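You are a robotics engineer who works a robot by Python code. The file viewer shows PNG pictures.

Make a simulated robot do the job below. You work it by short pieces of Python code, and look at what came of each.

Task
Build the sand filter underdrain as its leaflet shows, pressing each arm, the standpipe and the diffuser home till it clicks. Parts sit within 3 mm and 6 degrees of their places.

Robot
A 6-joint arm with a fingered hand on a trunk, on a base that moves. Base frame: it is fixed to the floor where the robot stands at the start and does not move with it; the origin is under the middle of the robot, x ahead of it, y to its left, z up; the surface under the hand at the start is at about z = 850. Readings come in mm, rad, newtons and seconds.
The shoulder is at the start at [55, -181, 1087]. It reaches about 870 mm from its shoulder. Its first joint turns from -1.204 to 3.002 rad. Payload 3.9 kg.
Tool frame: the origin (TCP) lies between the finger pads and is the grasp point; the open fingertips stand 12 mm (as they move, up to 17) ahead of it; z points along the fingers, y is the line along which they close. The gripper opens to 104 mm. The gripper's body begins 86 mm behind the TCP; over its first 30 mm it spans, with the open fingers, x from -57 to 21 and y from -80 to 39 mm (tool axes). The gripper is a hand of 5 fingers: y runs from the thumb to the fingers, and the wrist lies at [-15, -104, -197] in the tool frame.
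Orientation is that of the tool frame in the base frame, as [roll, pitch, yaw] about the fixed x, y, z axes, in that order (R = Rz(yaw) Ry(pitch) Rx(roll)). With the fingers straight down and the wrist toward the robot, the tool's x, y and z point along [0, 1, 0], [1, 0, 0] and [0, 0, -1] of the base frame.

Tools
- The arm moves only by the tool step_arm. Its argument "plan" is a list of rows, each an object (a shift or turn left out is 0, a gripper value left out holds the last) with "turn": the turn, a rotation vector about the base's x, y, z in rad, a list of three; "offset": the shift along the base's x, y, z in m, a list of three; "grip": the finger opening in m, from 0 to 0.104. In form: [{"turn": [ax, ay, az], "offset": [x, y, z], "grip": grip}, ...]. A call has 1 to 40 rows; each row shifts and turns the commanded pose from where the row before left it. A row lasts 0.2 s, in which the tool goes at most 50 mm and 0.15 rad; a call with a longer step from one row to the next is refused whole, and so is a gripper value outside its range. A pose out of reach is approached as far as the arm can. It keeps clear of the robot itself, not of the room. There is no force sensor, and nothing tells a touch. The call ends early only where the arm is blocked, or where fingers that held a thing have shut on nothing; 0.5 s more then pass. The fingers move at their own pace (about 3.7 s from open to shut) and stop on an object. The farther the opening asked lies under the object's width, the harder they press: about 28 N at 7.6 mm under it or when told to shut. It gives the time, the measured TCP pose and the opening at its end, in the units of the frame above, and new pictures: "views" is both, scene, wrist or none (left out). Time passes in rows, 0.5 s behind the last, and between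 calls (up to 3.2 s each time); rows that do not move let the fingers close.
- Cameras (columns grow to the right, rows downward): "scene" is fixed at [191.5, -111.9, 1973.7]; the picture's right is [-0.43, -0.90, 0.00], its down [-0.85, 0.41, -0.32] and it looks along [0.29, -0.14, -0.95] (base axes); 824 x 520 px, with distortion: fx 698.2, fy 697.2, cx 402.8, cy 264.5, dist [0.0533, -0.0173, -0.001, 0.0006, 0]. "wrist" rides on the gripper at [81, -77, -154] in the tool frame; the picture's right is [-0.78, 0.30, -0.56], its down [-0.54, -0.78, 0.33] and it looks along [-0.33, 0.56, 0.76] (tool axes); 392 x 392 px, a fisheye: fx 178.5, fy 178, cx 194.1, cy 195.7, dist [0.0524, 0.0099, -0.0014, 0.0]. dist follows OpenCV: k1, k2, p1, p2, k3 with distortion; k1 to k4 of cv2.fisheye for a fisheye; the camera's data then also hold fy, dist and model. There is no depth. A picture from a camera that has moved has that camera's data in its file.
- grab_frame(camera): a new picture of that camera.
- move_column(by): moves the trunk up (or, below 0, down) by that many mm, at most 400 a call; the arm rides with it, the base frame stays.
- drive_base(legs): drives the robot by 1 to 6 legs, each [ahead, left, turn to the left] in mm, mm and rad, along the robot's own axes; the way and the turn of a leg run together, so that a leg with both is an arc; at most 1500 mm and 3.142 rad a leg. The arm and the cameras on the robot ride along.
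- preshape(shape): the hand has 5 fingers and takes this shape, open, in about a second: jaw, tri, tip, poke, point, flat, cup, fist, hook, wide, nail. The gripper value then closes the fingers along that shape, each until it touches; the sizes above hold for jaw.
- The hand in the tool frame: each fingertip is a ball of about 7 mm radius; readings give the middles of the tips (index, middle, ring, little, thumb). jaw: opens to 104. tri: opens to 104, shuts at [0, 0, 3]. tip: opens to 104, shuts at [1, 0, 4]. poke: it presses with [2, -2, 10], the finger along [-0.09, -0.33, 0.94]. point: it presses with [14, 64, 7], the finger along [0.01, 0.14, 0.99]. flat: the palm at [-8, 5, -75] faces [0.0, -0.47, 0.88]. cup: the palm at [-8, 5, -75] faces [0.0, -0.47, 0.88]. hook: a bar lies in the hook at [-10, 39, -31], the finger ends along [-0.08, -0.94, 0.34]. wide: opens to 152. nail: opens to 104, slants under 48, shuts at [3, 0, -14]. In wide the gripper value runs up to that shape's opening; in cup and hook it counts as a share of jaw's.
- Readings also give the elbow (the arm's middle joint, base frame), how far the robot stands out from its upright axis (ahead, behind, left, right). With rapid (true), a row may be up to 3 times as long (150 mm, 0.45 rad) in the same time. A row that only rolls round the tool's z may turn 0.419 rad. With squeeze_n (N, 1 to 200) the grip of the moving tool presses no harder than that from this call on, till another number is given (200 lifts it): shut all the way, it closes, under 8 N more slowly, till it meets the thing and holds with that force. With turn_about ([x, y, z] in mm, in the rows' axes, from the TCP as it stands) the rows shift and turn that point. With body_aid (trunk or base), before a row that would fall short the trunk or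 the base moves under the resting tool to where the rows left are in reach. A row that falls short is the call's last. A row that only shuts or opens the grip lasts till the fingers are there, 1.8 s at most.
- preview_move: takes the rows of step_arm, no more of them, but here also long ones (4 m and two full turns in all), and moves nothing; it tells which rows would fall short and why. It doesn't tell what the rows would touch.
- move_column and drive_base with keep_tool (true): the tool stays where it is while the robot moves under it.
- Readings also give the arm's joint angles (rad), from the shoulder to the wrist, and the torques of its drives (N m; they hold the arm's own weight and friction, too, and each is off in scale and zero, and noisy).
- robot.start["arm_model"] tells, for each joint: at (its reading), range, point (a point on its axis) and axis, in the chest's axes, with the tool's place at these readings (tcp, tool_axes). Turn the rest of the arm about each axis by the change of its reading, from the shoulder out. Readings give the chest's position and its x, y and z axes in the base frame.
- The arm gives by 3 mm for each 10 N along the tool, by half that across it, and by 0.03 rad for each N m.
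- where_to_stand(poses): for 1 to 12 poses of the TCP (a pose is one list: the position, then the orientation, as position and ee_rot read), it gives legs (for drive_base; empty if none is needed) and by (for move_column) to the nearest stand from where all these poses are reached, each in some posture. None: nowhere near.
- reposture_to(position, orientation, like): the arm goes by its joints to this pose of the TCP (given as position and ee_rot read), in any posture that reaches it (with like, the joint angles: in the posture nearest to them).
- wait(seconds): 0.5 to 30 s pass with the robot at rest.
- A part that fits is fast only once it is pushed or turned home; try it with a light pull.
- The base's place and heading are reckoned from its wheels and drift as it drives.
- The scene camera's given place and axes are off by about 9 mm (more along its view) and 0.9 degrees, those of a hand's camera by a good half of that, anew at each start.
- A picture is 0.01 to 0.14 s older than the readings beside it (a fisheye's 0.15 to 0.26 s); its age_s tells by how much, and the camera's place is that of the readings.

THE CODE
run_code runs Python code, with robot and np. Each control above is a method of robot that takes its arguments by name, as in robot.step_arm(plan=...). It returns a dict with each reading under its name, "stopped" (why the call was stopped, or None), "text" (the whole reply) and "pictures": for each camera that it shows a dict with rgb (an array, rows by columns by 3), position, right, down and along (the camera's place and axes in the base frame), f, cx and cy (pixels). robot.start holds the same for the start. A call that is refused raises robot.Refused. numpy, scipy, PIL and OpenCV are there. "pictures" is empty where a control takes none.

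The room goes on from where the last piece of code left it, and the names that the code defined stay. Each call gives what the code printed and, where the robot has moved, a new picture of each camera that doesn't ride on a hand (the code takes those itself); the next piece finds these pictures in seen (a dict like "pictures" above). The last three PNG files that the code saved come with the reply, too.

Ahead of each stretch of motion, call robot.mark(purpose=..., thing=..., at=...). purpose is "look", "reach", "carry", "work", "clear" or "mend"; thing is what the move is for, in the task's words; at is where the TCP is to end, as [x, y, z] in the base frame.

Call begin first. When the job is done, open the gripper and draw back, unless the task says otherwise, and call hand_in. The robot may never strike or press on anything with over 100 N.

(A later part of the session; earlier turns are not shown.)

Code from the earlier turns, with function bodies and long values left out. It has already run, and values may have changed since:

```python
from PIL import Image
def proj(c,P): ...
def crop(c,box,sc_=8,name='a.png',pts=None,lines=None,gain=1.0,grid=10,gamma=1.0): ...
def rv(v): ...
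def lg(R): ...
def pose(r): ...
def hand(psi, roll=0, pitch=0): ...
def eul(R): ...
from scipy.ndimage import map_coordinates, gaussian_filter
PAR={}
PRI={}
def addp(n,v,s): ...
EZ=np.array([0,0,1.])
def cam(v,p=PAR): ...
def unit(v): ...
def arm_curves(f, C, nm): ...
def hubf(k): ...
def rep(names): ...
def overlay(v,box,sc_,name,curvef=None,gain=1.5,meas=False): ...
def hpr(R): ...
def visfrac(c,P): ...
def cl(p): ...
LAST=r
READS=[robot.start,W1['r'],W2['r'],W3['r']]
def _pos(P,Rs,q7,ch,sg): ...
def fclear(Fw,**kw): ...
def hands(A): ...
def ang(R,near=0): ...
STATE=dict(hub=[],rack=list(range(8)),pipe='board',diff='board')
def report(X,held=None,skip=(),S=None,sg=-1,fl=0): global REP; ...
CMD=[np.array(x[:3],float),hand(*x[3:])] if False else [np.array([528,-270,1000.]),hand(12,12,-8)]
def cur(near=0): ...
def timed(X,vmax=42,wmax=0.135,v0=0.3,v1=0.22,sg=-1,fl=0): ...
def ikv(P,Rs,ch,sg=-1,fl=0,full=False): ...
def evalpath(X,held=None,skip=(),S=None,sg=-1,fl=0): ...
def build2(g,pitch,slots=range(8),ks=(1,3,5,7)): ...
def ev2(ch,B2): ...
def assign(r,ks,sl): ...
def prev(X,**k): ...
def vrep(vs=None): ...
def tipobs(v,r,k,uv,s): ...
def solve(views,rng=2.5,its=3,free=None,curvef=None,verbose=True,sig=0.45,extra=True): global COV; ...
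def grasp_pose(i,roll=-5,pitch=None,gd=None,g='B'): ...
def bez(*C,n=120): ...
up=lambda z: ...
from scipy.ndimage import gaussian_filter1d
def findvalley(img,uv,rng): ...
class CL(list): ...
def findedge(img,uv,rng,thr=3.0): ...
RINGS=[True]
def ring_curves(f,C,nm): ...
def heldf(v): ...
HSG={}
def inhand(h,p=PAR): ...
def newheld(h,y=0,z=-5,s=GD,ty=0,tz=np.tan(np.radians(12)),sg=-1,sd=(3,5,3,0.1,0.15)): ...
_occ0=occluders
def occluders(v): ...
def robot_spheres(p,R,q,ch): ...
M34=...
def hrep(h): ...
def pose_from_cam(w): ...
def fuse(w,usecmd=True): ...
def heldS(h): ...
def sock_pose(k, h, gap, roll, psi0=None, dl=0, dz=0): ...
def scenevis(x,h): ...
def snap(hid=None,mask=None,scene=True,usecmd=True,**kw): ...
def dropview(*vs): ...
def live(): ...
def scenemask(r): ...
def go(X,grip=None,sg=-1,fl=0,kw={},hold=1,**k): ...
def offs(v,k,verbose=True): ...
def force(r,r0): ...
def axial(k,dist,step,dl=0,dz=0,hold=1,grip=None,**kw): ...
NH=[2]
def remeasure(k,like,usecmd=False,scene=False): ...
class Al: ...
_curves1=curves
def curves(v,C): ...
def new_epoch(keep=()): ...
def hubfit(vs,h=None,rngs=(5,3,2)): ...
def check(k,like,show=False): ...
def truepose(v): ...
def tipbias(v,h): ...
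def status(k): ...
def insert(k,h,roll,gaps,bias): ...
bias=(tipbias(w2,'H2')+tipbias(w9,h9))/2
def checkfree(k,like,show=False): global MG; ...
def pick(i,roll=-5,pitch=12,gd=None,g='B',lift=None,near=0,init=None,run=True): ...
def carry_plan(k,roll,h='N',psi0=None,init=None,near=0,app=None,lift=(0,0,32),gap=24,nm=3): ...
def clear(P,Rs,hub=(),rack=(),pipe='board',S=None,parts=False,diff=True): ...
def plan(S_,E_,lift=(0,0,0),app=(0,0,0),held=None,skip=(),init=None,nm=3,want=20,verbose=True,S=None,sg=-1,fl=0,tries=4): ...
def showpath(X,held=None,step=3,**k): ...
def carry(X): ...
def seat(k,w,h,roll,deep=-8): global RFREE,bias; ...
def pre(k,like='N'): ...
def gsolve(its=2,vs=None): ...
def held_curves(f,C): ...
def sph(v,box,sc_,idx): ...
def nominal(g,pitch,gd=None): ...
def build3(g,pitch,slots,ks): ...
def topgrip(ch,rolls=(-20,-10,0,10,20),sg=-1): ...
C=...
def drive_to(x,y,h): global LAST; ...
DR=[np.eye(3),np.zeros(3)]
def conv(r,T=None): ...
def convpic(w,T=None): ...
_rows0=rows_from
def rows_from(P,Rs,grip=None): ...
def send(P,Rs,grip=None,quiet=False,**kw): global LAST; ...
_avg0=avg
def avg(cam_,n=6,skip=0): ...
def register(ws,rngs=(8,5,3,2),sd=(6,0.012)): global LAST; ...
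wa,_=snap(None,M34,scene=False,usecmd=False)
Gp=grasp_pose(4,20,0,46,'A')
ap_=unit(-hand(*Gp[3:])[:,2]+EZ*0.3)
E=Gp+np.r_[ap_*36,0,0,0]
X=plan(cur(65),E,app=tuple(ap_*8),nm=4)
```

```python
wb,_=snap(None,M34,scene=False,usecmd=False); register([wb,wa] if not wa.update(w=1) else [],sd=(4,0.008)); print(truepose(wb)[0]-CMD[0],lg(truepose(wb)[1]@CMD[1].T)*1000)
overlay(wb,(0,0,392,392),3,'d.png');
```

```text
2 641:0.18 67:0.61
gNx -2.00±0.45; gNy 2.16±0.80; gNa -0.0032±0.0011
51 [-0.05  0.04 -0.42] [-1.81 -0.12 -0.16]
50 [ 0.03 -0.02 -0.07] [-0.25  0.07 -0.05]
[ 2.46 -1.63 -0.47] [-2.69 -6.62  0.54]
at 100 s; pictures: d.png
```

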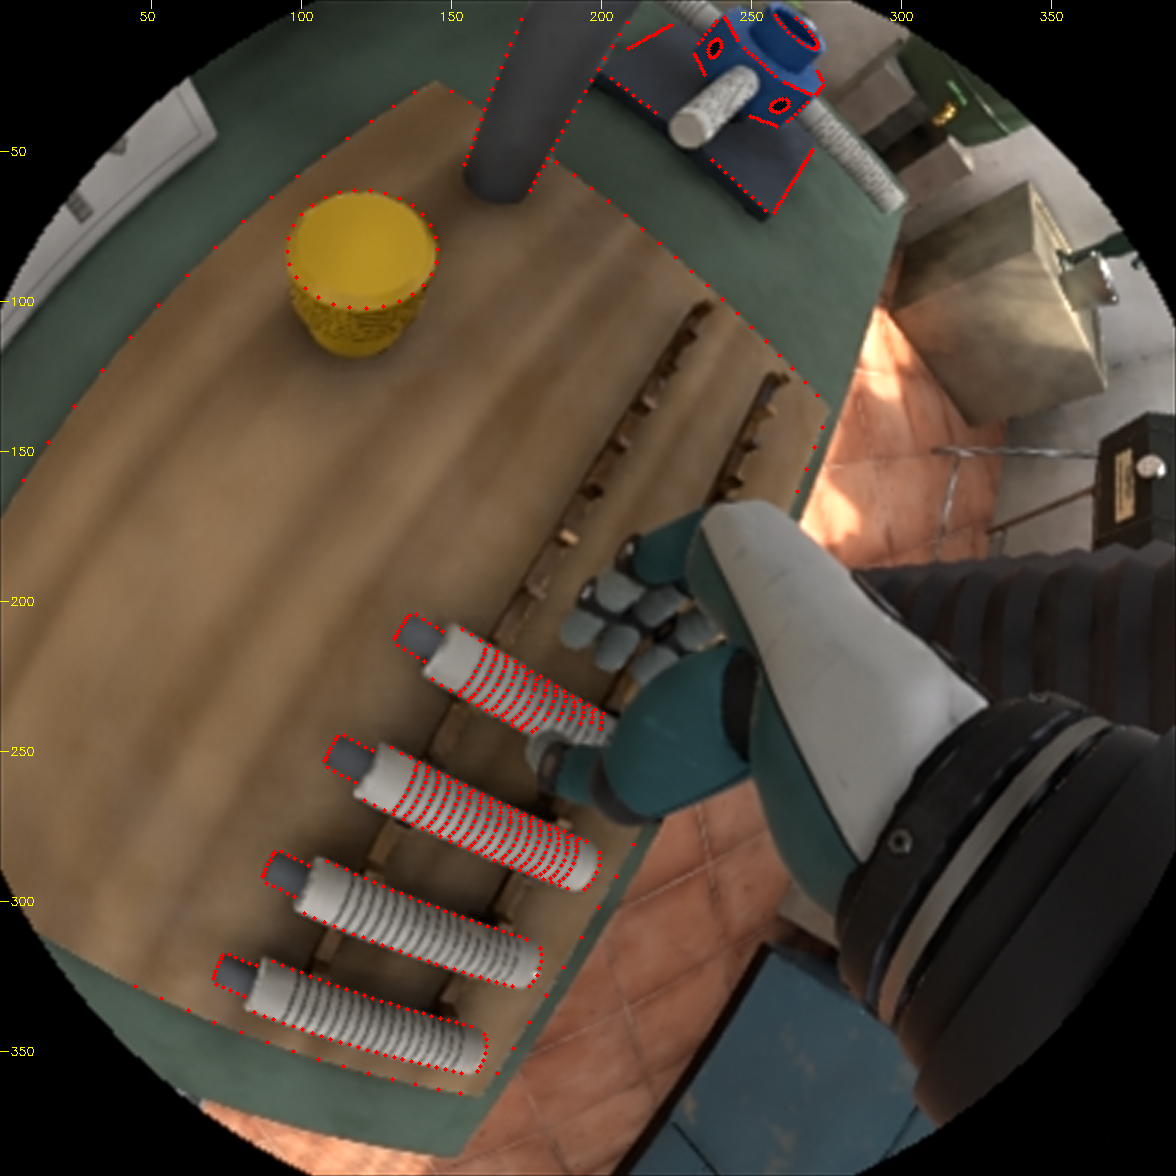

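```python
dropview(wa); CMD[0]=CMD[0]+[1.3,-1.4,-0.3]
Gp=grasp_pose(4,20,0,46,'A'); Gp[:3]+=[-0.9,0.2,0.2]
X=bez(cur(-115),Gp+np.r_[ap_*18,0,0,0],Gp); report(X)
go(X,vmax=16,hold=0); r=send([CMD[0]],[CMD[1]],grip=0); print(r['fingertips']); STATE['rack'].remove(4)
def remeasure(k,like,usecmd=False,scene=False):
    NH[0]+=1; h='H%d_'%NH[0]
    w,s=snap(h,scene=scene,usecmd=usecmd); vs=[w,s] if scene else [w]; fr=lambda n:n.startswith(h) or n.startswith('v%dt'%w['id']) or n.startswith('v%dr'%w['id'])
    newheld(h,*[PAR[like+n] for n in('y','z','s','ty','tz')],sg=HSG[like],sd=(2,2,3,0.06,0.06))
    a,d=heldf(w)(PAR); c=cam(w); ww=unit((c['position']-a)-d*((c['position']-a)@d)); ss=np.arange(-20,20,0.25)
    uv=proj(c,(a-np.outer(PAR['aL']+ss,d) if HSG[h]<0 else a+np.outer(ss,d))+ww*11)
    prof=map_coordinates(w['rgb'][...,2 if HSG[h]<0 else 0],[uv[:,1],uv[:,0]],order=1); g=-gaussian_filter1d(prof,7,order=1); sl=ss[g.argmax()]
    if abs(sl)>1.2: PAR[h+'s']+=sl*HSG[h]; PRI[h+'s']=(PAR[h+'s'],3)
    RINGS[0]=False; solve(vs,4,3,fr,verbose=False,extra=False); RINGS[0]=True; solve(vs,2,3,fr,verbose=False,extra=False); hrep(h)
    if k is not None: w['o']=offs(w,k)
    return w,h,s
NA=nominal('A',0)
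X=carry_plan(3,10,NA,psi0=20,near=-115,nm=4,app=(0,0,22),lift=tuple(ap_*32)); showpath(X,heldS(NA),3)
```

```text
path: qual 0.12 (at 0.99) jump 0.00 len 36 zmax 918 {'table': 6, 'r4': 0, 'r5': 18, 'rail': 2}
t 101.2 5 rows; pos [587.39   8.77 884.2 ] err [0.8  0.12 0.7 ] mrad [-4.25 -5.75 -1.59] grip 35.0  
t 102.9 1 rows; pos [587.29   8.77 884.3 ] err [0.7  0.12 0.8 ] mrad [-1.93 -7.91  1.42] grip 16.0  
[[6.0, 15.0, 4.0], [-9.8, 15.1, 3.7], [-27.8, 14.5, -0.2], [-43.1, 12.1, -12.3], [-0.4, -16.6, 2.7]]
path: qual 0.12 (at 0.00) jump 0.03 len 652 zmax 982 {'hub': 24, 'table': 6, 'pipe': 32, 'h6': 34, 'h4': 28, 'r5': 18, 'rail': 2, 'Hhub': 4, 'Htable': 10, 'Hpipe': 31, 'Hh6': 42, 'Hh4': 21, 'Hh2': 21, 'Hr5': 28, 'Hrail': -5}
24 rows
[ 585.    5.  898. -114.   20.    0.] 0.13 {'table': 20, 'r5': 27, 'rail': 8, 'Htable': 24, 'Hrail': 8}
[569. -59. 926. -96.  19.   1.] 0.12 {}
[ 552. -149.  946.  -72.   17.    2.] 0.12 {}
[ 540. -262.  968.  -49.   16.    1.] 0.18 {}
[ 541. -387.  981.  -27.   14.    1.] 0.29 {'Hhub': 16}
[ 547. -492.  976.   -8.   13.    0.] 0.16 {'hub': 28}
[ 546. -548.  960.    6.   11.    0.] 0.18 {'Hhub': 29, 'Hh4': 29}
[ 528. -565.  934.   22.   10.    0.] 0.2 {'Hhub': 6, 'Hh4': 25}
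at 103 s; pictures: scene
```

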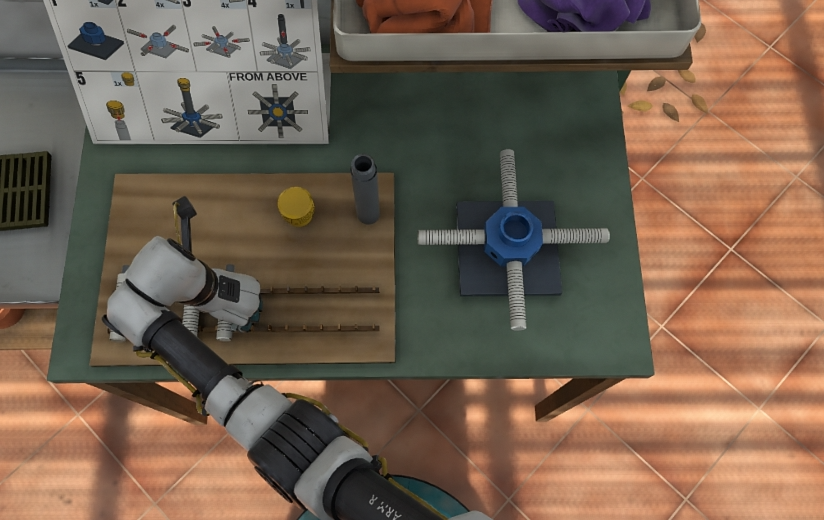

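```python
r=carry(X)
```

```text
t 109.1 25 rows; pos [ 523.26 -565.29  909.9 ] err [ 0.03 -0.01  0.68] mrad [ 3.02  6.34 -0.75] grip 15.5
at 109 s; pictures: scene
```

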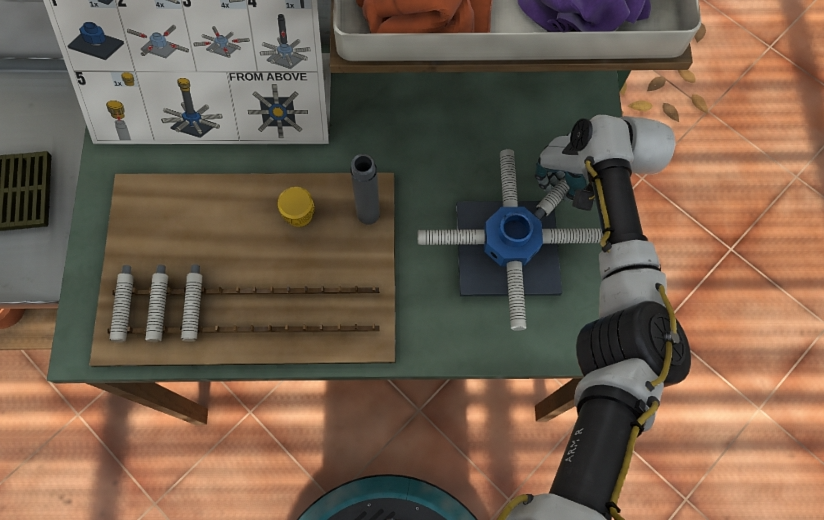

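```python
w,h,s=pre(3,NA); vrep([w]); overlay(w,(70,140,230,280),7,'e.png');
```

```text
H21_ y -2.489±0.273 z 1.483±0.510 s 42.786±0.345 ty 0.022±0.005 tz -0.044±0.010 tip [58.71 -1.21 -1.1 ] ± [0.33 0.4  0.91]
hub [ 482.45 -456.56  -24.59] moved (u,v,deg) [-1.18 -3.23  0.1 ]
gap, tip left, tip up, yaw, pitch [29.32  4.26  0.84  2.49  1.75] ± [0.35 0.32 1.02 0.25 0.62]
hub [ 482.42 -456.57  -24.59] moved (u,v,deg) [-1.21 -3.25  0.1 ]
gap, tip left, tip up, yaw, pitch [29.57  4.05 -0.02  2.36  1.1 ] ± [0.29 0.28 0.8  0.23 0.42]
bias [ 0.34 -0.02  1.53]
52 [0.36 0.05 0.8 ] [-0.01 -0.53  0.35]
at 109 s; pictures: b21.png, e.png
```

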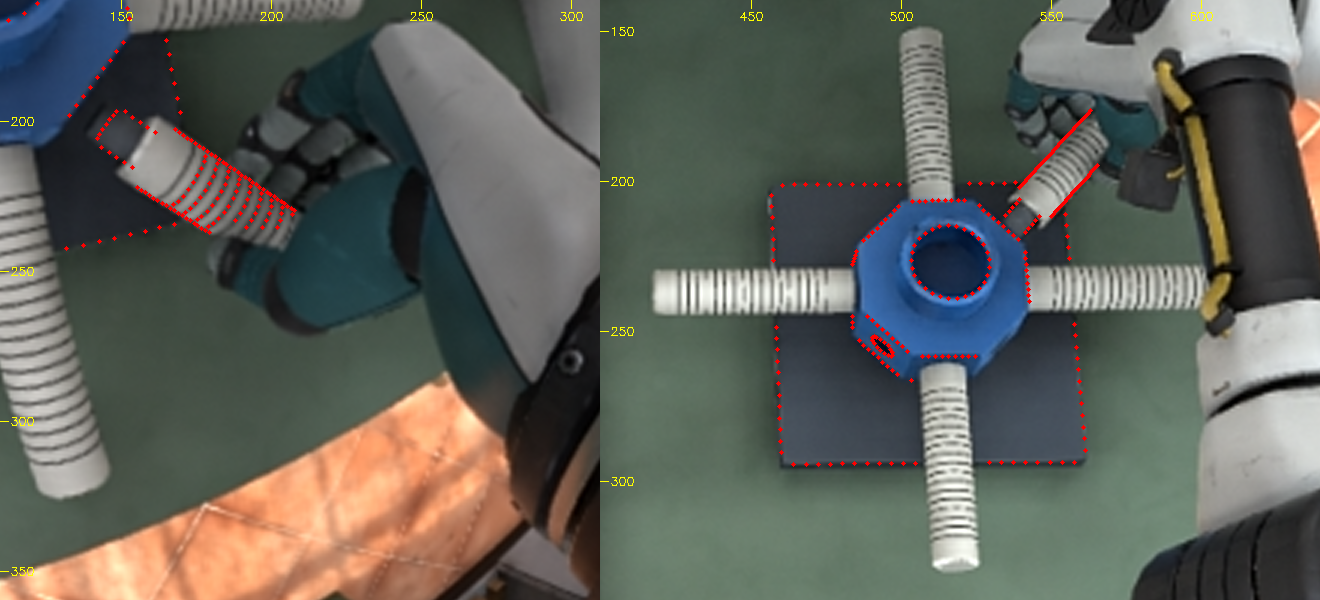

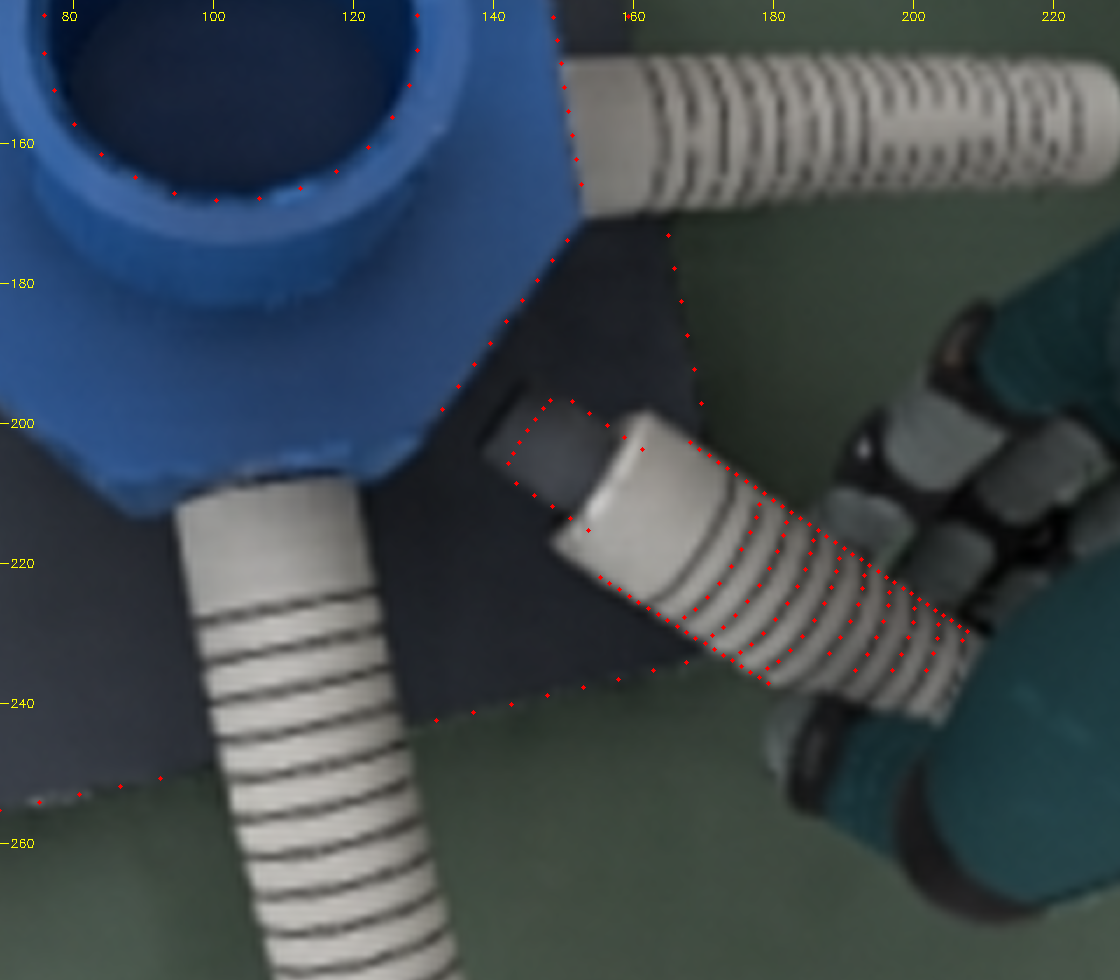

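```python
PAR[h+'s']+=5; PRI[h+'s']=(PAR[h+'s'],3); PRI[h+'tz']=(-0.01,0.03)
hubfit([w,s],h,(2,2)); hrep(h); offs(w,3); print(tipbias(w,h))
Image.fromarray(np.hstack([overlay(w,(125,175,225,255),8,None),overlay(s,(510,165,590,245),8,None,gain=2)])).save('f.png')
```

```text
hub [ 482.4  -456.58  -24.59] moved (u,v,deg) [-1.22 -3.27  0.1 ]
H21_ y -1.862±0.273 z 2.595±0.506 s 46.982±0.337 ty 0.026±0.005 tz -0.027±0.009 tip [62.94 -0.25  0.87] ± [0.33 0.43 0.95]
gap, tip left, tip up, yaw, pitch [24.49  4.32  0.62  2.41  1.68] ± [0.33 0.3  1.02 0.23 0.57]
[ 0.32 -0.04  1.56]
at 109 s; pictures: f.png
```

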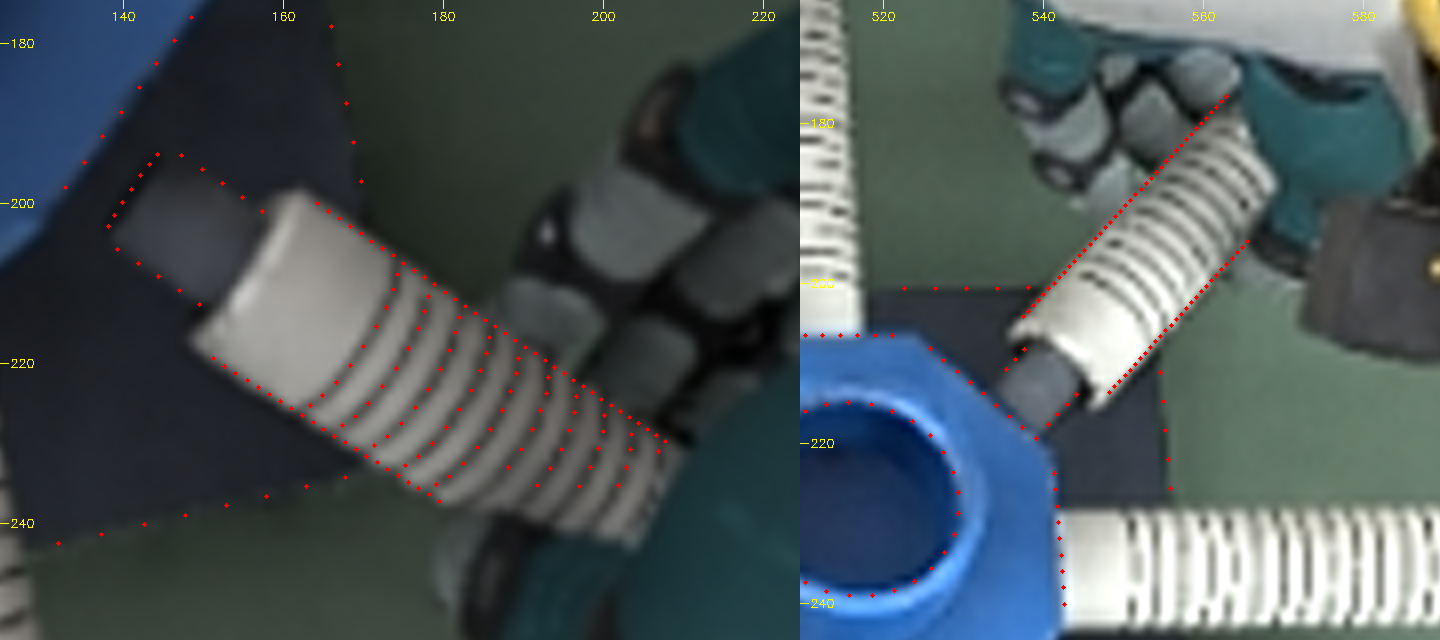

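```python
ok=seat(3,w,h,10)
```

```text
t 110.4 err (in,left,up) [-4.47  0.2   2.7 ] F [ 9.27  2.49 -0.78] grip 15.2
blocked at the mouth
at 110 s; pictures: scene
```

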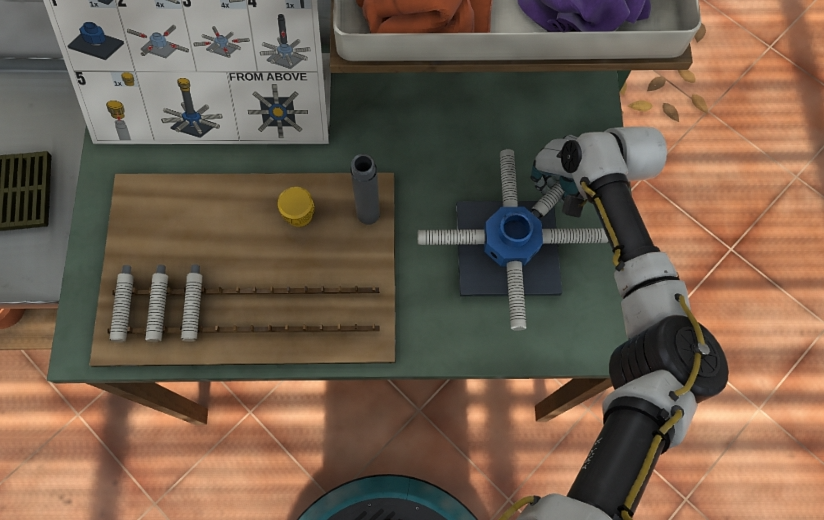

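```python
def remeasure(k,like,usecmd=False,scene=False):
    NH[0]+=1; h='H%d_'%NH[0]
    w,s=snap(h,scene=scene,usecmd=usecmd); vs=[w,s] if scene else [w]; fr=lambda n:n.startswith(h) or n.startswith('v%dt'%w['id']) or n.startswith('v%dr'%w['id'])
    newheld(h,*[PAR[like+n] for n in('y','z','s','ty','tz')],sg=HSG[like],sd=(2,2,3,0.06,0.06))
    for rep_ in range(2):
        a,d=heldf(w)(PAR); c=cam(w); ww=unit((c['position']-a)-d*((c['position']-a)@d)); ss=np.arange(-20,20,0.25)
        uv=proj(c,(a-np.outer(PAR['aL']+ss,d) if HSG[h]<0 else a+np.outer(ss,d))+ww*11.5)
        prof=map_coordinates(w['rgb'][...,2 if HSG[h]<0 else 0],[uv[:,1],uv[:,0]],order=1); g=-gaussian_filter1d(prof,7,order=1); sl=ss[g.argmax()]
        if abs(sl)>1.0: PAR[h+'s']+=sl*HSG[h]; PRI[h+'s']=(PAR[h+'s'],3)
        if rep_==0: RINGS[0]=False; solve(vs,4,3,fr,verbose=False,extra=False); RINGS[0]=True
    solve(vs,2,3,fr,verbose=False,extra=False); hrep(h)
    if k is not None: w['o']=offs(w,k)
    return w,h,s
w_,h_,s_=(checkfree if ok else check)(3,h)
Image.fromarray(np.hstack([overlay(w_,(100,150,240,270),5,None),overlay(s_,(490,165,590,265),6,None,gain=1.6)])).save('f.png')
```

```text
H22_ y -1.105±0.297 z 3.824±0.556 s 45.709±0.380 ty 0.031±0.006 tz -0.008±0.011 tip [61.68  0.78  3.3 ] ± [0.38 0.48 1.09]
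hub [ 482.88 -456.42  -24.49] moved (u,v,deg) [-0.85 -2.92  0.2 ]
gap, tip left, tip up, yaw, pitch [16.33  1.25  0.13 -0.05 -0.83] ± [0.42 0.33 1.18 0.26 0.67]
at 110 s; pictures: f.png
```

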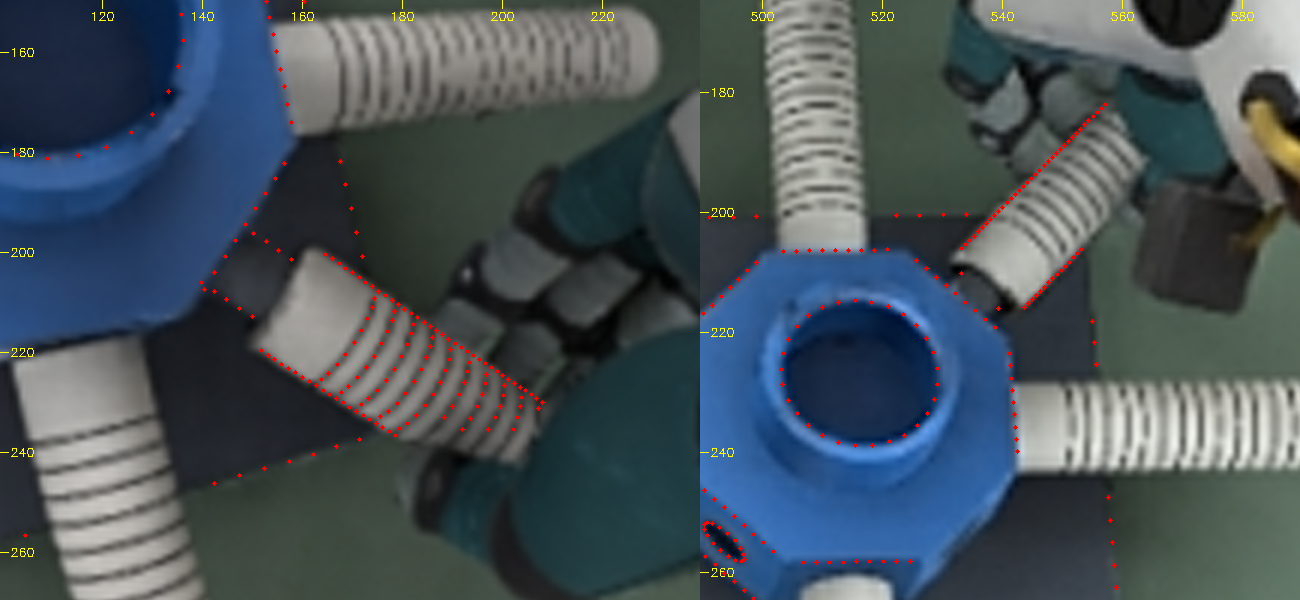

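```python
robot.mark(purpose='mend',thing='arm',at=cl(sock_pose(3,h,17,10)[:3]))
L3=np.cross(EZ,hubf(3)(PAR)[1])
e=insert(3,h,10,[14,16.3,16.8],bias+L3*0.9)
```

```text
t 112.1 err (in,left,up) [ 0.53 -0.19  1.8 ] F [-0.91  1.36 -0.5 ] grip 15.4
at 112 s; pictures: scene
```

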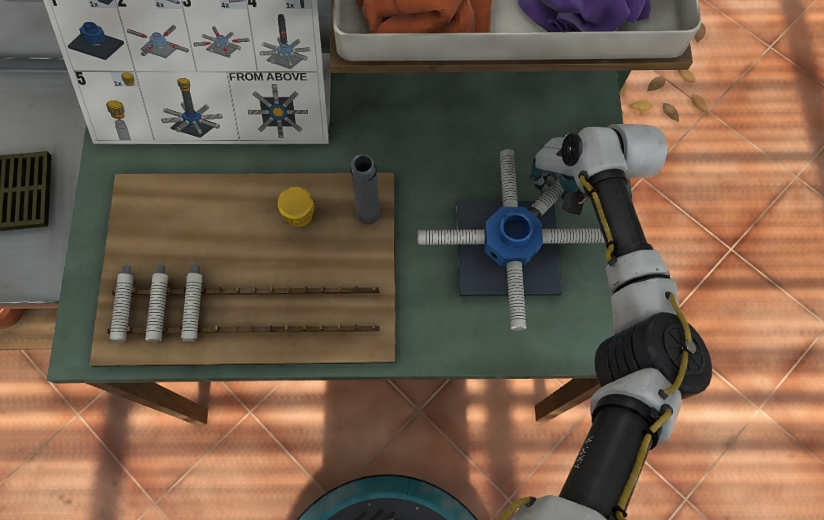

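```python
addp('hgap',1.9,0.3)
def hubarm(k): return lambda p:(hubf(k)(p)[0]-hubf(k)(p)[1]*p['hgap'],hubf(k)(p)[1])
_c1=_curves1
def _curves1(v,C):
    out=list(list.__iter__(_c1(v,C)))
    if v.get('static',True) and v['id']>=50:
        for k in v.get('hub',[]): out+=[o for o in arm_curves(hubarm(k),C,'harm') if o[0]=='harmside']+[(n,g,0.9) for n,g,_ in ring_curves(hubarm(k),C,'harm')]
    return CL(out)
def occluders(v):
    o=_occ0({**v,'hub':[]})
    for k in v.get('hub',[]): a,d=hubarm(k)(PAR); o.append((a+d*2,-d,PAR['aL']+2,PAR['aR']-0.3))
    if v.get('hid'): a,d=heldf(v)(PAR); o.append((a,-d,PAR['aL'],PAR['aR']-0.4))
    return o
w1_,h1_,s1_=check(3,h_); vrep([w1_]); print(tipbias(w1_,h1_))
for v in (w1_,s1_):
    d_={}
    for nm,m,rs_ in v['meas']: d_.setdefault(nm,[]).extend(rs_)
    print({k:(len(x),round(float(np.mean(x)),2),round(float(np.std(x)),2)) for k,x in d_.items()})
```

```text
H23_ y -0.527±0.288 z 4.638±0.552 s 45.419±0.375 ty 0.025±0.006 tz -0.003±0.011 tip [61.4   1.02  4.48] ± [0.38 0.49 1.07]
hub [ 483.26 -456.68  -24.5 ] moved (u,v,deg) [-0.4  -3.    0.19]
gap, tip left, tip up, yaw, pitch [17.49 -1.26 -3.03  0.36 -1.04] ± [0.38 0.32 1.1  0.23 0.63]
56 [-0.17 -0.08  0.23] [0.89 1.26 2.12]
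[0.   0.46 1.98]
{'plate': (58, -0.02, 0.28), 'board': (23, 0.02, 0.17), 'hubtop': (54, 0.32, 0.25), 'colin': (30, 0.05, 0.68), 'pipe': (30, -0.11, 0.11), 'diff': (1, -0.56, 0.0), 'heldsp': (7, 0.16, 0.29), 'heldside': (56, -0.13, 0.44), 'heldring': (69, 0.01, 0.09), 'harmside': (157, 0.07, 0.38), 'harmring': (483, 0.01, 0.28)}
{'plate': (69, -0.08, 0.39), 'hubtop': (53, 0.11, 0.2), 'hubv': (5, -1.34, 0.52), 'hubbot': (12, 0.01, 0.29), 'hole': (17, 0.04, 0.17), 'colin': (30, -0.07, 0.41), 'heldsp': (2, -0.52, 0.12), 'heldside': (56, 0.21, 0.56), 'harmside': (174, -0.03, 0.21)}
at 112 s; pictures: none, as the robot has not moved
```

```python
for v,hh in ((w,h),(w_,h_),(w1_,h1_)):
    for n,s0 in zip(('y','z','s','ty','tz'),(5,5,5,0.1,0.1)): PRI[hh+n]=(PAR[hh+n],s0)
    solve([v],1.5,6,lambda n:n.startswith(hh) or n.startswith('v%dt'%v['id']) or n.startswith('v%dr'%v['id']),extra=False); hrep(hh); vrep([v])
    a,d=heldf(v)(PAR); A,D=hubf(3)(PAR); t=a+16*d-A; print('  gap',(A-a)@D,'left',t@L3,'up',t[2],'pitch',np.degrees(d[2]))
Image.fromarray(np.hstack([crop(v,(130,180,215,250),7,None,gain=1.6,gamma=0.7) for v in (w,w_,w1_)])).save('g.png')
```

```text
1.5 808:0.14
H21_ y -1.157±0.341 z 3.892±0.624 s 46.105±0.424 ty 0.032±0.006 tz -0.010±0.011 tip [62.07  0.84  3.3 ] ± [0.43 0.56 1.2 ]
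52 [ 0.41 -0.31  0.52] [ 0.93 -0.42  1.07]
  gap 25.058166677187625 left 4.479754545161635 up -2.260799578340084 pitch 0.6608553069636774
1.5 956:0.15
H22_ y -1.453±0.360 z 3.107±0.657 s 46.231±0.454 ty 0.022±0.006 tz -0.019±0.012 tip [62.2  -0.05  1.95] ± [0.45 0.58 1.27]
54 [ 0.03 -1.4   0.24] [ 0.6   0.81 -0.36]
  gap 15.936250010149392 left 1.9929802017416978 up 0.05370236526516692 pitch -0.5833858352820376
1.5 957:0.13
H23_ y -1.489±0.336 z 2.899±0.620 s 46.660±0.429 ty 0.013±0.006 tz -0.029±0.011 tip [62.63 -0.68  1.1 ] ± [0.42 0.55 1.19]
56 [-0.22 -0.1   0.21] [0.99 1.16 1.94]
  gap 16.22955752746298 left -0.08447593345338866 up 0.5770286806979357 pitch 0.5851785516460797
at 112 s; pictures: g.png
```

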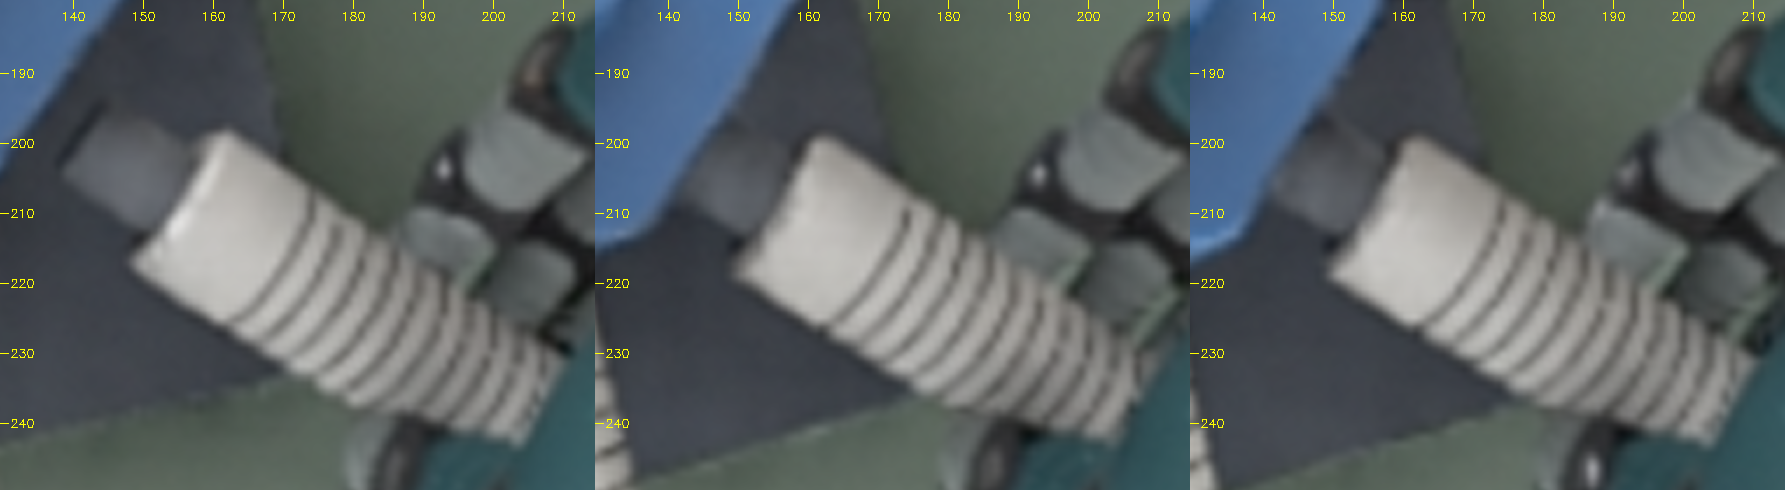

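```python
def press(k,dist,steps=(4,3.5,3.5,3,2.5,1.5)):
    D=hubf(k)(PAR)[1]; t=np.cumsum(steps); t=t/t[-1]*dist
    send(CMD[0]+np.outer(t,D),[CMD[1]]*len(t),quiet=True); e=status(k); g=min(15,-e[0]+5.3)
    send(CMD[0]-np.outer([4.5,g-3.5,g-1.2,g],D),[CMD[1]]*4,quiet=True); e=status(k)
    if e[0]<1.5: print('did not hold'); return False
    robot.mark(purpose='clear',thing='arm',at=cl(CMD[0]+[0,0,40]))
    send([CMD[0]],[CMD[1]],grip=OPEN[0],quiet=True); return True
OPEN=[33]
robot.mark(purpose='work',thing='arm',at=cl(CMD[0]+hubf(3)(PAR)[1]*15))
r=axial(3,6,1.5,dl=0.2,dz=0.5,hold=0); e=status(3)
ok=abs(e[0])<2.2 and press(3,18.5)
```

```text
t 113.1 err (in,left,up) [-5.47  0.46  0.9 ] mrad [ 0.03  1.39 -2.86] F [ 8.7   2.56 -0.08] grip 15.4
t 113.1 err (in,left,up) [-5.47  0.46  0.9 ] F [ 8.7   2.56 -0.08] grip 15.4
at 113 s; pictures: scene
```

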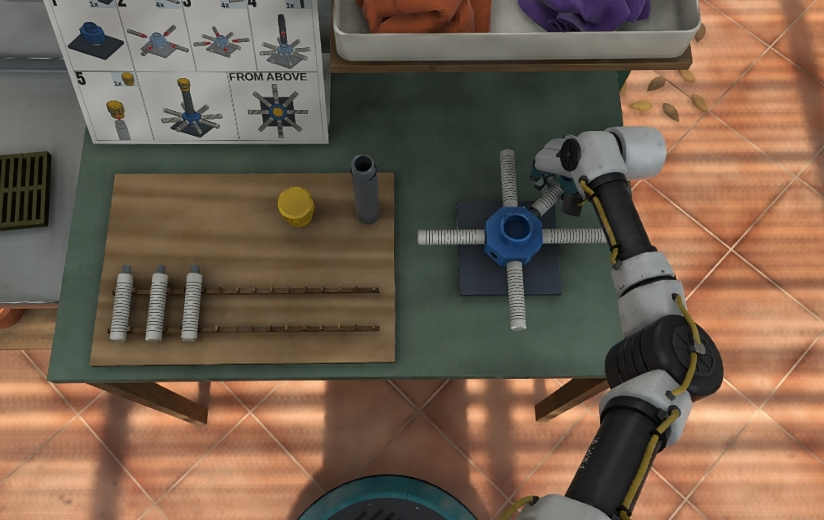

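```python
w_,h_,s_=(checkfree if ok else check)(3,h1_)
Image.fromarray(np.hstack([overlay(w_,(100,150,240,270),5,None),overlay(s_,(490,165,590,265),6,None,gain=1.6)])).save('f.png')
```

```text
H24_ y -2.015±0.266 z 2.479±0.501 s 46.601±0.344 ty 0.037±0.005 tz -0.030±0.010 tip [62.53  0.27  0.63] ± [0.34 0.44 0.98]
hub [ 483.05 -456.69  -24.56] moved (u,v,deg) [-0.58 -3.09  0.13]
gap, tip left, tip up, yaw, pitch [16.25 -1.99  0.13 -0.72 -0.37] ± [0.37 0.29 1.08 0.24 0.63]
at 113 s; pictures: f.png
```

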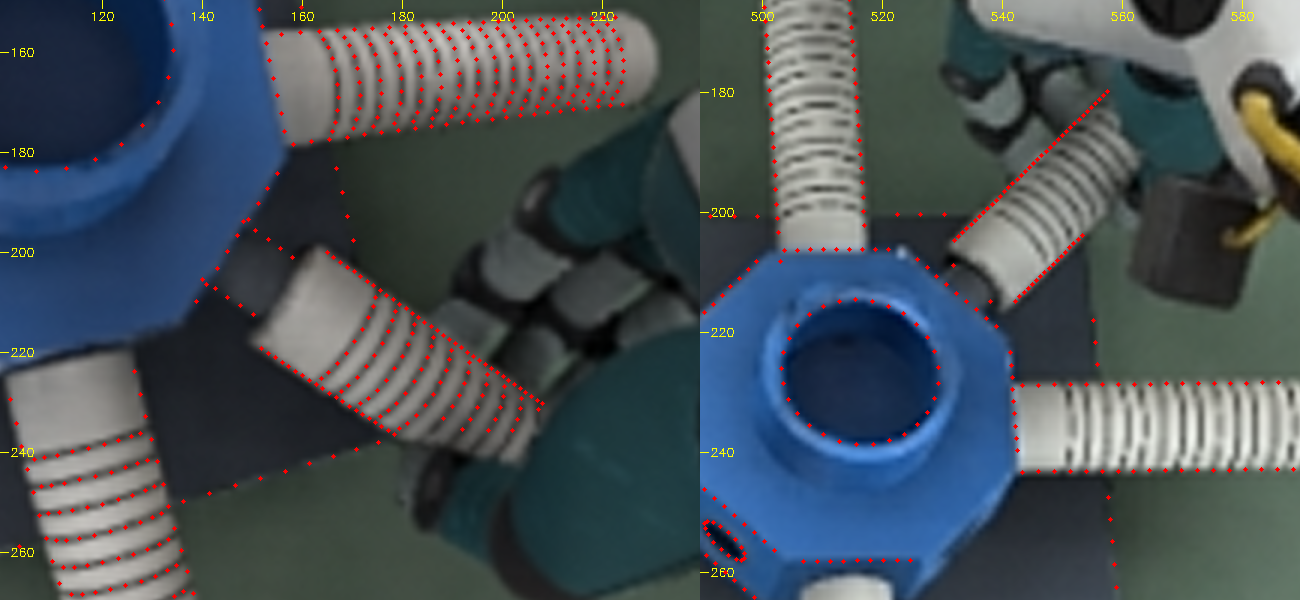

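```python
addp('hdz',0,1.5)
def hubarm(k): return lambda p:(hubf(k)(p)[0]-hubf(k)(p)[1]*p['hgap']+EZ*p['hdz'],hubf(k)(p)[1])
gsolve(3); rep('wt0 wt1 wt2 oz hz0 hz1 hdz hgap rg0 rgp sL aL or sR ap')
VA=[v for v in live() if v['id']>=52 and v['model']=='fisheye']
for v in VA: hrep(v['hid']); offs(v,3); print('   bias',np.array([hubf(3)(PAR)[1],L3,EZ])@tipbias(v,v['hid']))
```

```text
wt0 3.53±0.20; wt1 -1.78±0.18; wt2 -5.31±0.30; oz 909.60±0.36; hz0 890.85±0.37; hz1 929.90±0.36; hdz 1.20±0.15; hgap 1.64±0.12; rg0 15.32±0.10; rgp 5.01±0.00; sL 16.52±0.11; aL 108.91±0.19; or 7.18±0.07; sR 6.94±0.03; ap 44.92±0.04
H21_ y -2.451±0.287 z 1.170±0.599 s 47.563±0.378 ty 0.019±0.005 tz -0.045±0.010 tip [63.49 -1.25 -1.68] ± [0.36 0.44 1.01]
gap, tip left, tip up, yaw, pitch [24.06  4.92  2.73  2.64  2.71] ± [0.34 0.27 1.02 0.21 0.58]
   bias [-0.12 -0.62  1.07]
H22_ y -1.334±0.325 z 3.091±0.666 s 45.716±0.427 ty 0.029±0.006 tz -0.010±0.011 tip [61.69  0.48  2.5 ] ± [0.43 0.51 1.17]
gap, tip left, tip up, yaw, pitch [16.86  1.   -0.85  0.03 -1.2 ] ± [0.44 0.31 1.19 0.24 0.68]
   bias [-5.59  0.89  2.19]
H23_ y -0.630±0.322 z 4.131±0.671 s 45.282±0.429 ty 0.025±0.006 tz -0.002±0.011 tip [61.26  0.91  4.03] ± [0.43 0.53 1.17]
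gap, tip left, tip up, yaw, pitch [17.71 -1.58 -2.81  0.44 -1.1 ] ± [0.43 0.33 1.19 0.24 0.67]
   bias [ 0.84 -0.03  1.8 ]
H24_ y -1.801±0.303 z 2.412±0.613 s 46.171±0.398 ty 0.038±0.006 tz -0.024±0.011 tip [62.11  0.54  0.94] ± [0.39 0.48 1.07]
gap, tip left, tip up, yaw, pitch [16.39 -2.07  0.44 -0.63 -0.32] ± [0.39 0.3  1.09 0.24 0.65]
   bias [-4.77 -0.59  1.47]
at 113 s; pictures: none, as the robot has not moved
```

```python
_hubf0=hubf
def hubf(k): return lambda p:(_hubf0(k)(p)[0]+EZ*1.0,_hubf0(k)(p)[1])
def hubarm(k): return lambda p:(_hubf0(k)(p)[0]-_hubf0(k)(p)[1]*p['hgap']+EZ*p['hdz'],_hubf0(k)(p)[1])
def wiggle(k,pts):
    D=hubf(k)(PAR)[1]; send(CMD[0]+np.array(pts,float)@np.array([D,np.cross(EZ,D),EZ]),[CMD[1]]*len(pts),quiet=True); return status(k)
robot.mark(purpose='mend',thing='arm',at=cl(CMD[0]))
e=wiggle(3,[(-3,0.3,0.4),(-3.3,0.9,0.9),(-3.3,1.5,1.3),(-3.3,2.0,1.7),(-3.3,1.5,2.2),(-3.3,1.3,1.6)])
```

```text
t 114.5 err (in,left,up) [-2.18 -1.16  0.5 ] F [ 3.24  1.   -0.71] grip 15.1
at 115 s; pictures: scene
```

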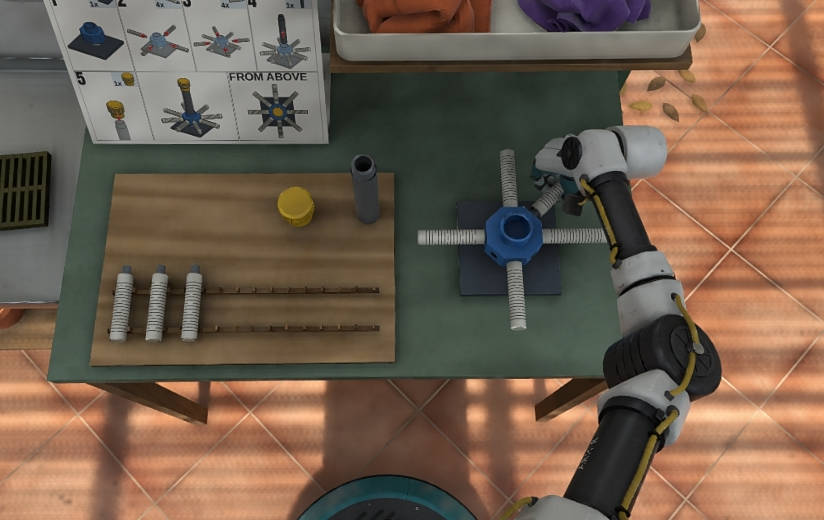

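```python
w_,h_,s_=check(3,h_); print(np.array([hubf(3)(PAR)[1],L3,EZ])@tipbias(w_,h_))
```

```text
H25_ y -1.228±0.265 z 2.922±0.504 s 45.941±0.338 ty 0.059±0.006 tz 0.015±0.011 tip [61.83  2.43  3.85] ± [0.36 0.46 1.02]
hub [ 482.86 -456.43  -24.55] moved (u,v,deg) [-0.77 -2.92  0.18]
gap, tip left, tip up, yaw, pitch [16.56 -1.81 -1.34 -1.41 -2.35] ± [0.37 0.31 1.07 0.25 0.66]
[-1.57 -0.56  1.74]
at 115 s; pictures: none, as the robot has not moved
```

```python
e=wiggle(3,[(-3,0,0),(-6,0,0),(-7.5,0,0),(-6.3,0,0),(-5.5,0,0)])
```

```text
t 115.9 err (in,left,up) [0.68 0.05 1.1 ] F [-0.87  0.73 -0.23] grip 15.1
at 116 s; pictures: scene
```

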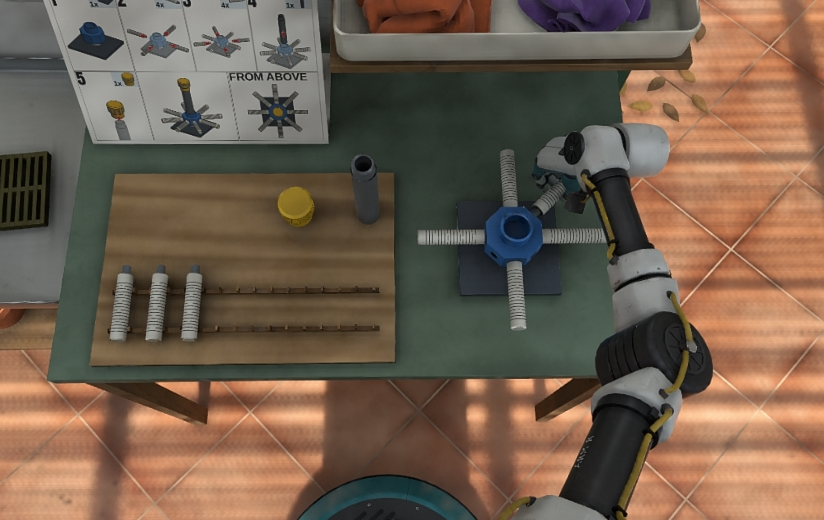

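```python
w_,h_,s_=check(3,h_); print(np.array([hubf(3)(PAR)[1],L3,EZ])@tipbias(w_,h_)); sv={n:PAR[n] for n in PAR}
def wristonly(v,hh,k):
    sv=dict(PAR); solve([v],1.5,5,lambda n:n.startswith(hh) or n.startswith('v%dt'%v['id']) or n.startswith('v%dr'%v['id']),extra=False,verbose=False); hrep(hh); o=offs(v,k); PAR.update(sv); return o
wristonly(w_,h_,3)
Image.fromarray(np.hstack([overlay(w_,(115,165,225,255),8,None),overlay(s_,(510,170,580,230),12,None,gain=1.6)])).save('f.png')
```

```text
H26_ y -2.034±0.248 z 1.992±0.472 s 46.842±0.315 ty 0.054±0.005 tz -0.022±0.010 tip [62.73  1.38  0.61] ± [0.32 0.42 0.92]
hub [ 482.75 -456.43  -24.57] moved (u,v,deg) [-0.88 -2.97  0.16]
gap, tip left, tip up, yaw, pitch [20.16 -1.91  0.15 -1.51 -0.53] ± [0.34 0.28 1.02 0.23 0.63]
[-0.2  -0.74  0.98]
H26_ y -1.802±0.320 z 2.260±0.570 s 46.647±0.390 ty 0.054±0.006 tz -0.018±0.011 tip [62.54  1.6   1.15] ± [0.39 0.52 1.13]
gap, tip left, tip up, yaw, pitch [20.16 -1.88  0.15 -1.4  -0.51] ± [0.4  0.34 1.2  0.26 0.7 ]
at 116 s; pictures: f.png
```

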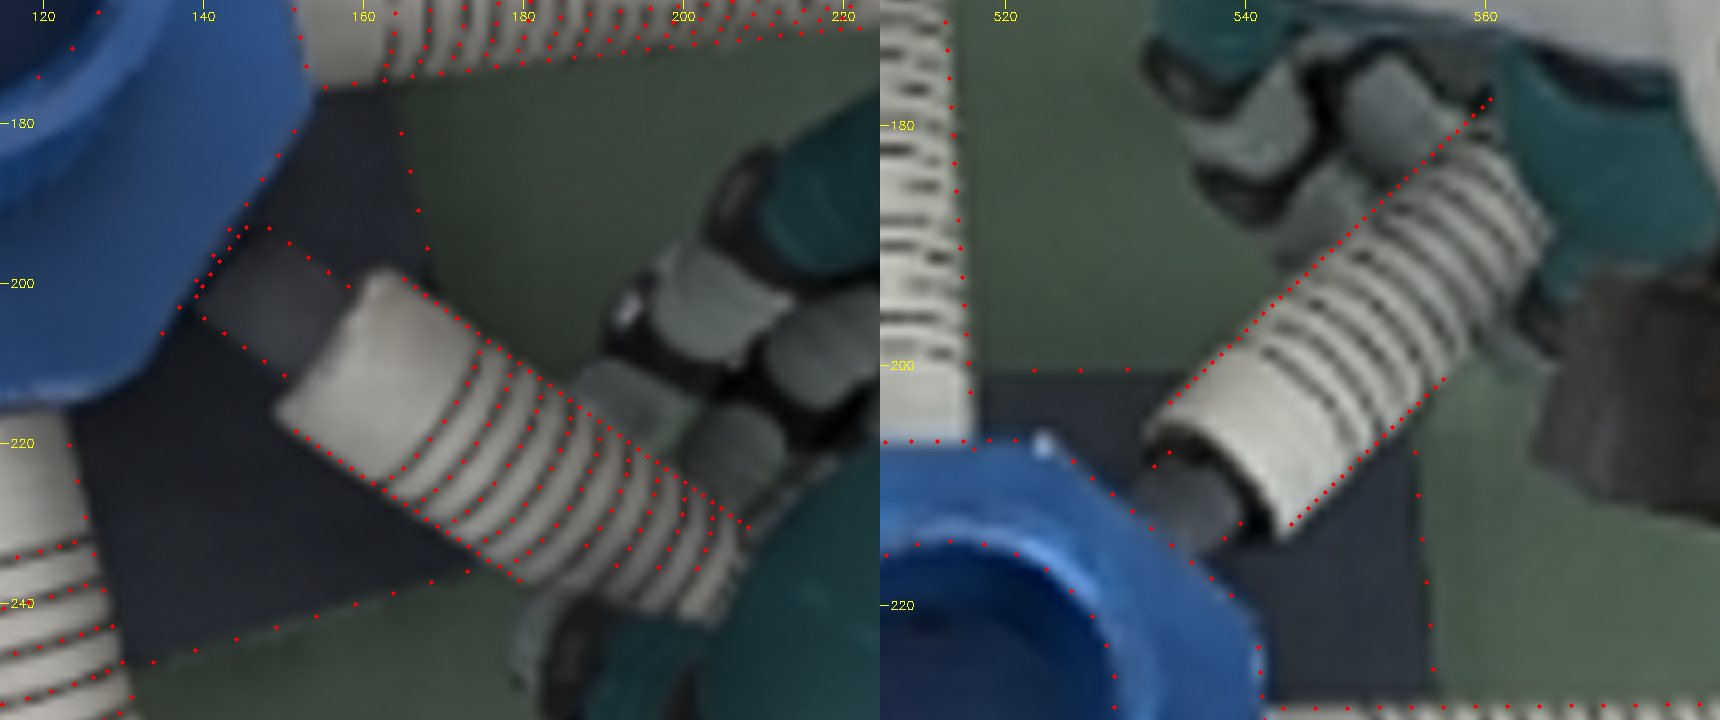

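```python
e=wiggle(3,[(0.7,1.4,0.15),(1.4,1.95,0.2),(2.0,1.95,0.2)])
```

```text
t 116.7 err (in,left,up) [-0.43 -0.96  1.6 ] F [-1.04  1.15 -0.8 ] grip 15.1
at 117 s; pictures: scene
```

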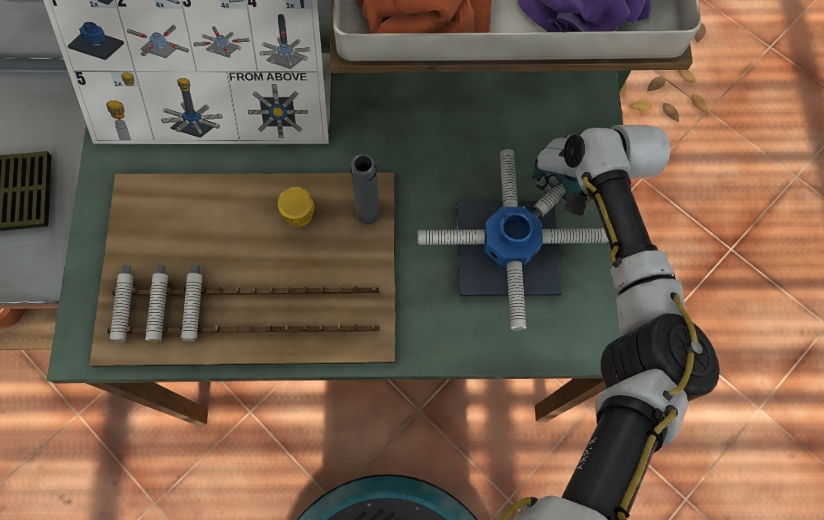

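```python
w_,h_,s_=check(3,h_); o=(w_['o']+wristonly(w_,h_,3))/2; ok=False
if abs(o[1])<0.7 and abs(o[2])<1.3:
    robot.mark(purpose='work',thing='arm',at=cl(CMD[0]+hubf(3)(PAR)[1]*16))
    e=wiggle(3,[(t,-o[1]*0.7,-o[2]*0.4) for t in(1.3,2.8,4.5,6.5)])
    ok=abs(e[0])<2.2 and press(3,o[0]-6.5+8)
```

```text
H27_ y -1.416±0.260 z 2.832±0.480 s 46.236±0.318 ty 0.057±0.005 tz -0.009±0.010 tip [62.13  2.15  2.25] ± [0.33 0.42 0.94]
hub [ 482.85 -456.38  -24.56] moved (u,v,deg) [-0.81 -2.89  0.17]
gap, tip left, tip up, yaw, pitch [18.92  0.29 -1.11 -1.51 -0.87] ± [0.34 0.28 1.03 0.23 0.63]
H27_ y -1.934±0.327 z 2.028±0.576 s 46.831±0.398 ty 0.053±0.006 tz -0.023±0.012 tip [62.72  1.42  0.57] ± [0.4  0.53 1.15]
gap, tip left, tip up, yaw, pitch [18.42  0.67  0.34 -1.44 -0.19] ± [0.41 0.34 1.22 0.26 0.7 ]
t 117.7 err (in,left,up) [ 0.51 -1.27  1.55] F [-1.46  1.53 -0.94] grip 15.5
t 119.2 err (in,left,up) [-6.32 -0.73  0.75] F [14.39  4.95  2.18] grip 15.6
t 120.3 err (in,left,up) [ 1.55 -1.03  0.15] F [-3.11  1.08  0.48] grip 15.1
at 121 s; pictures: scene
```

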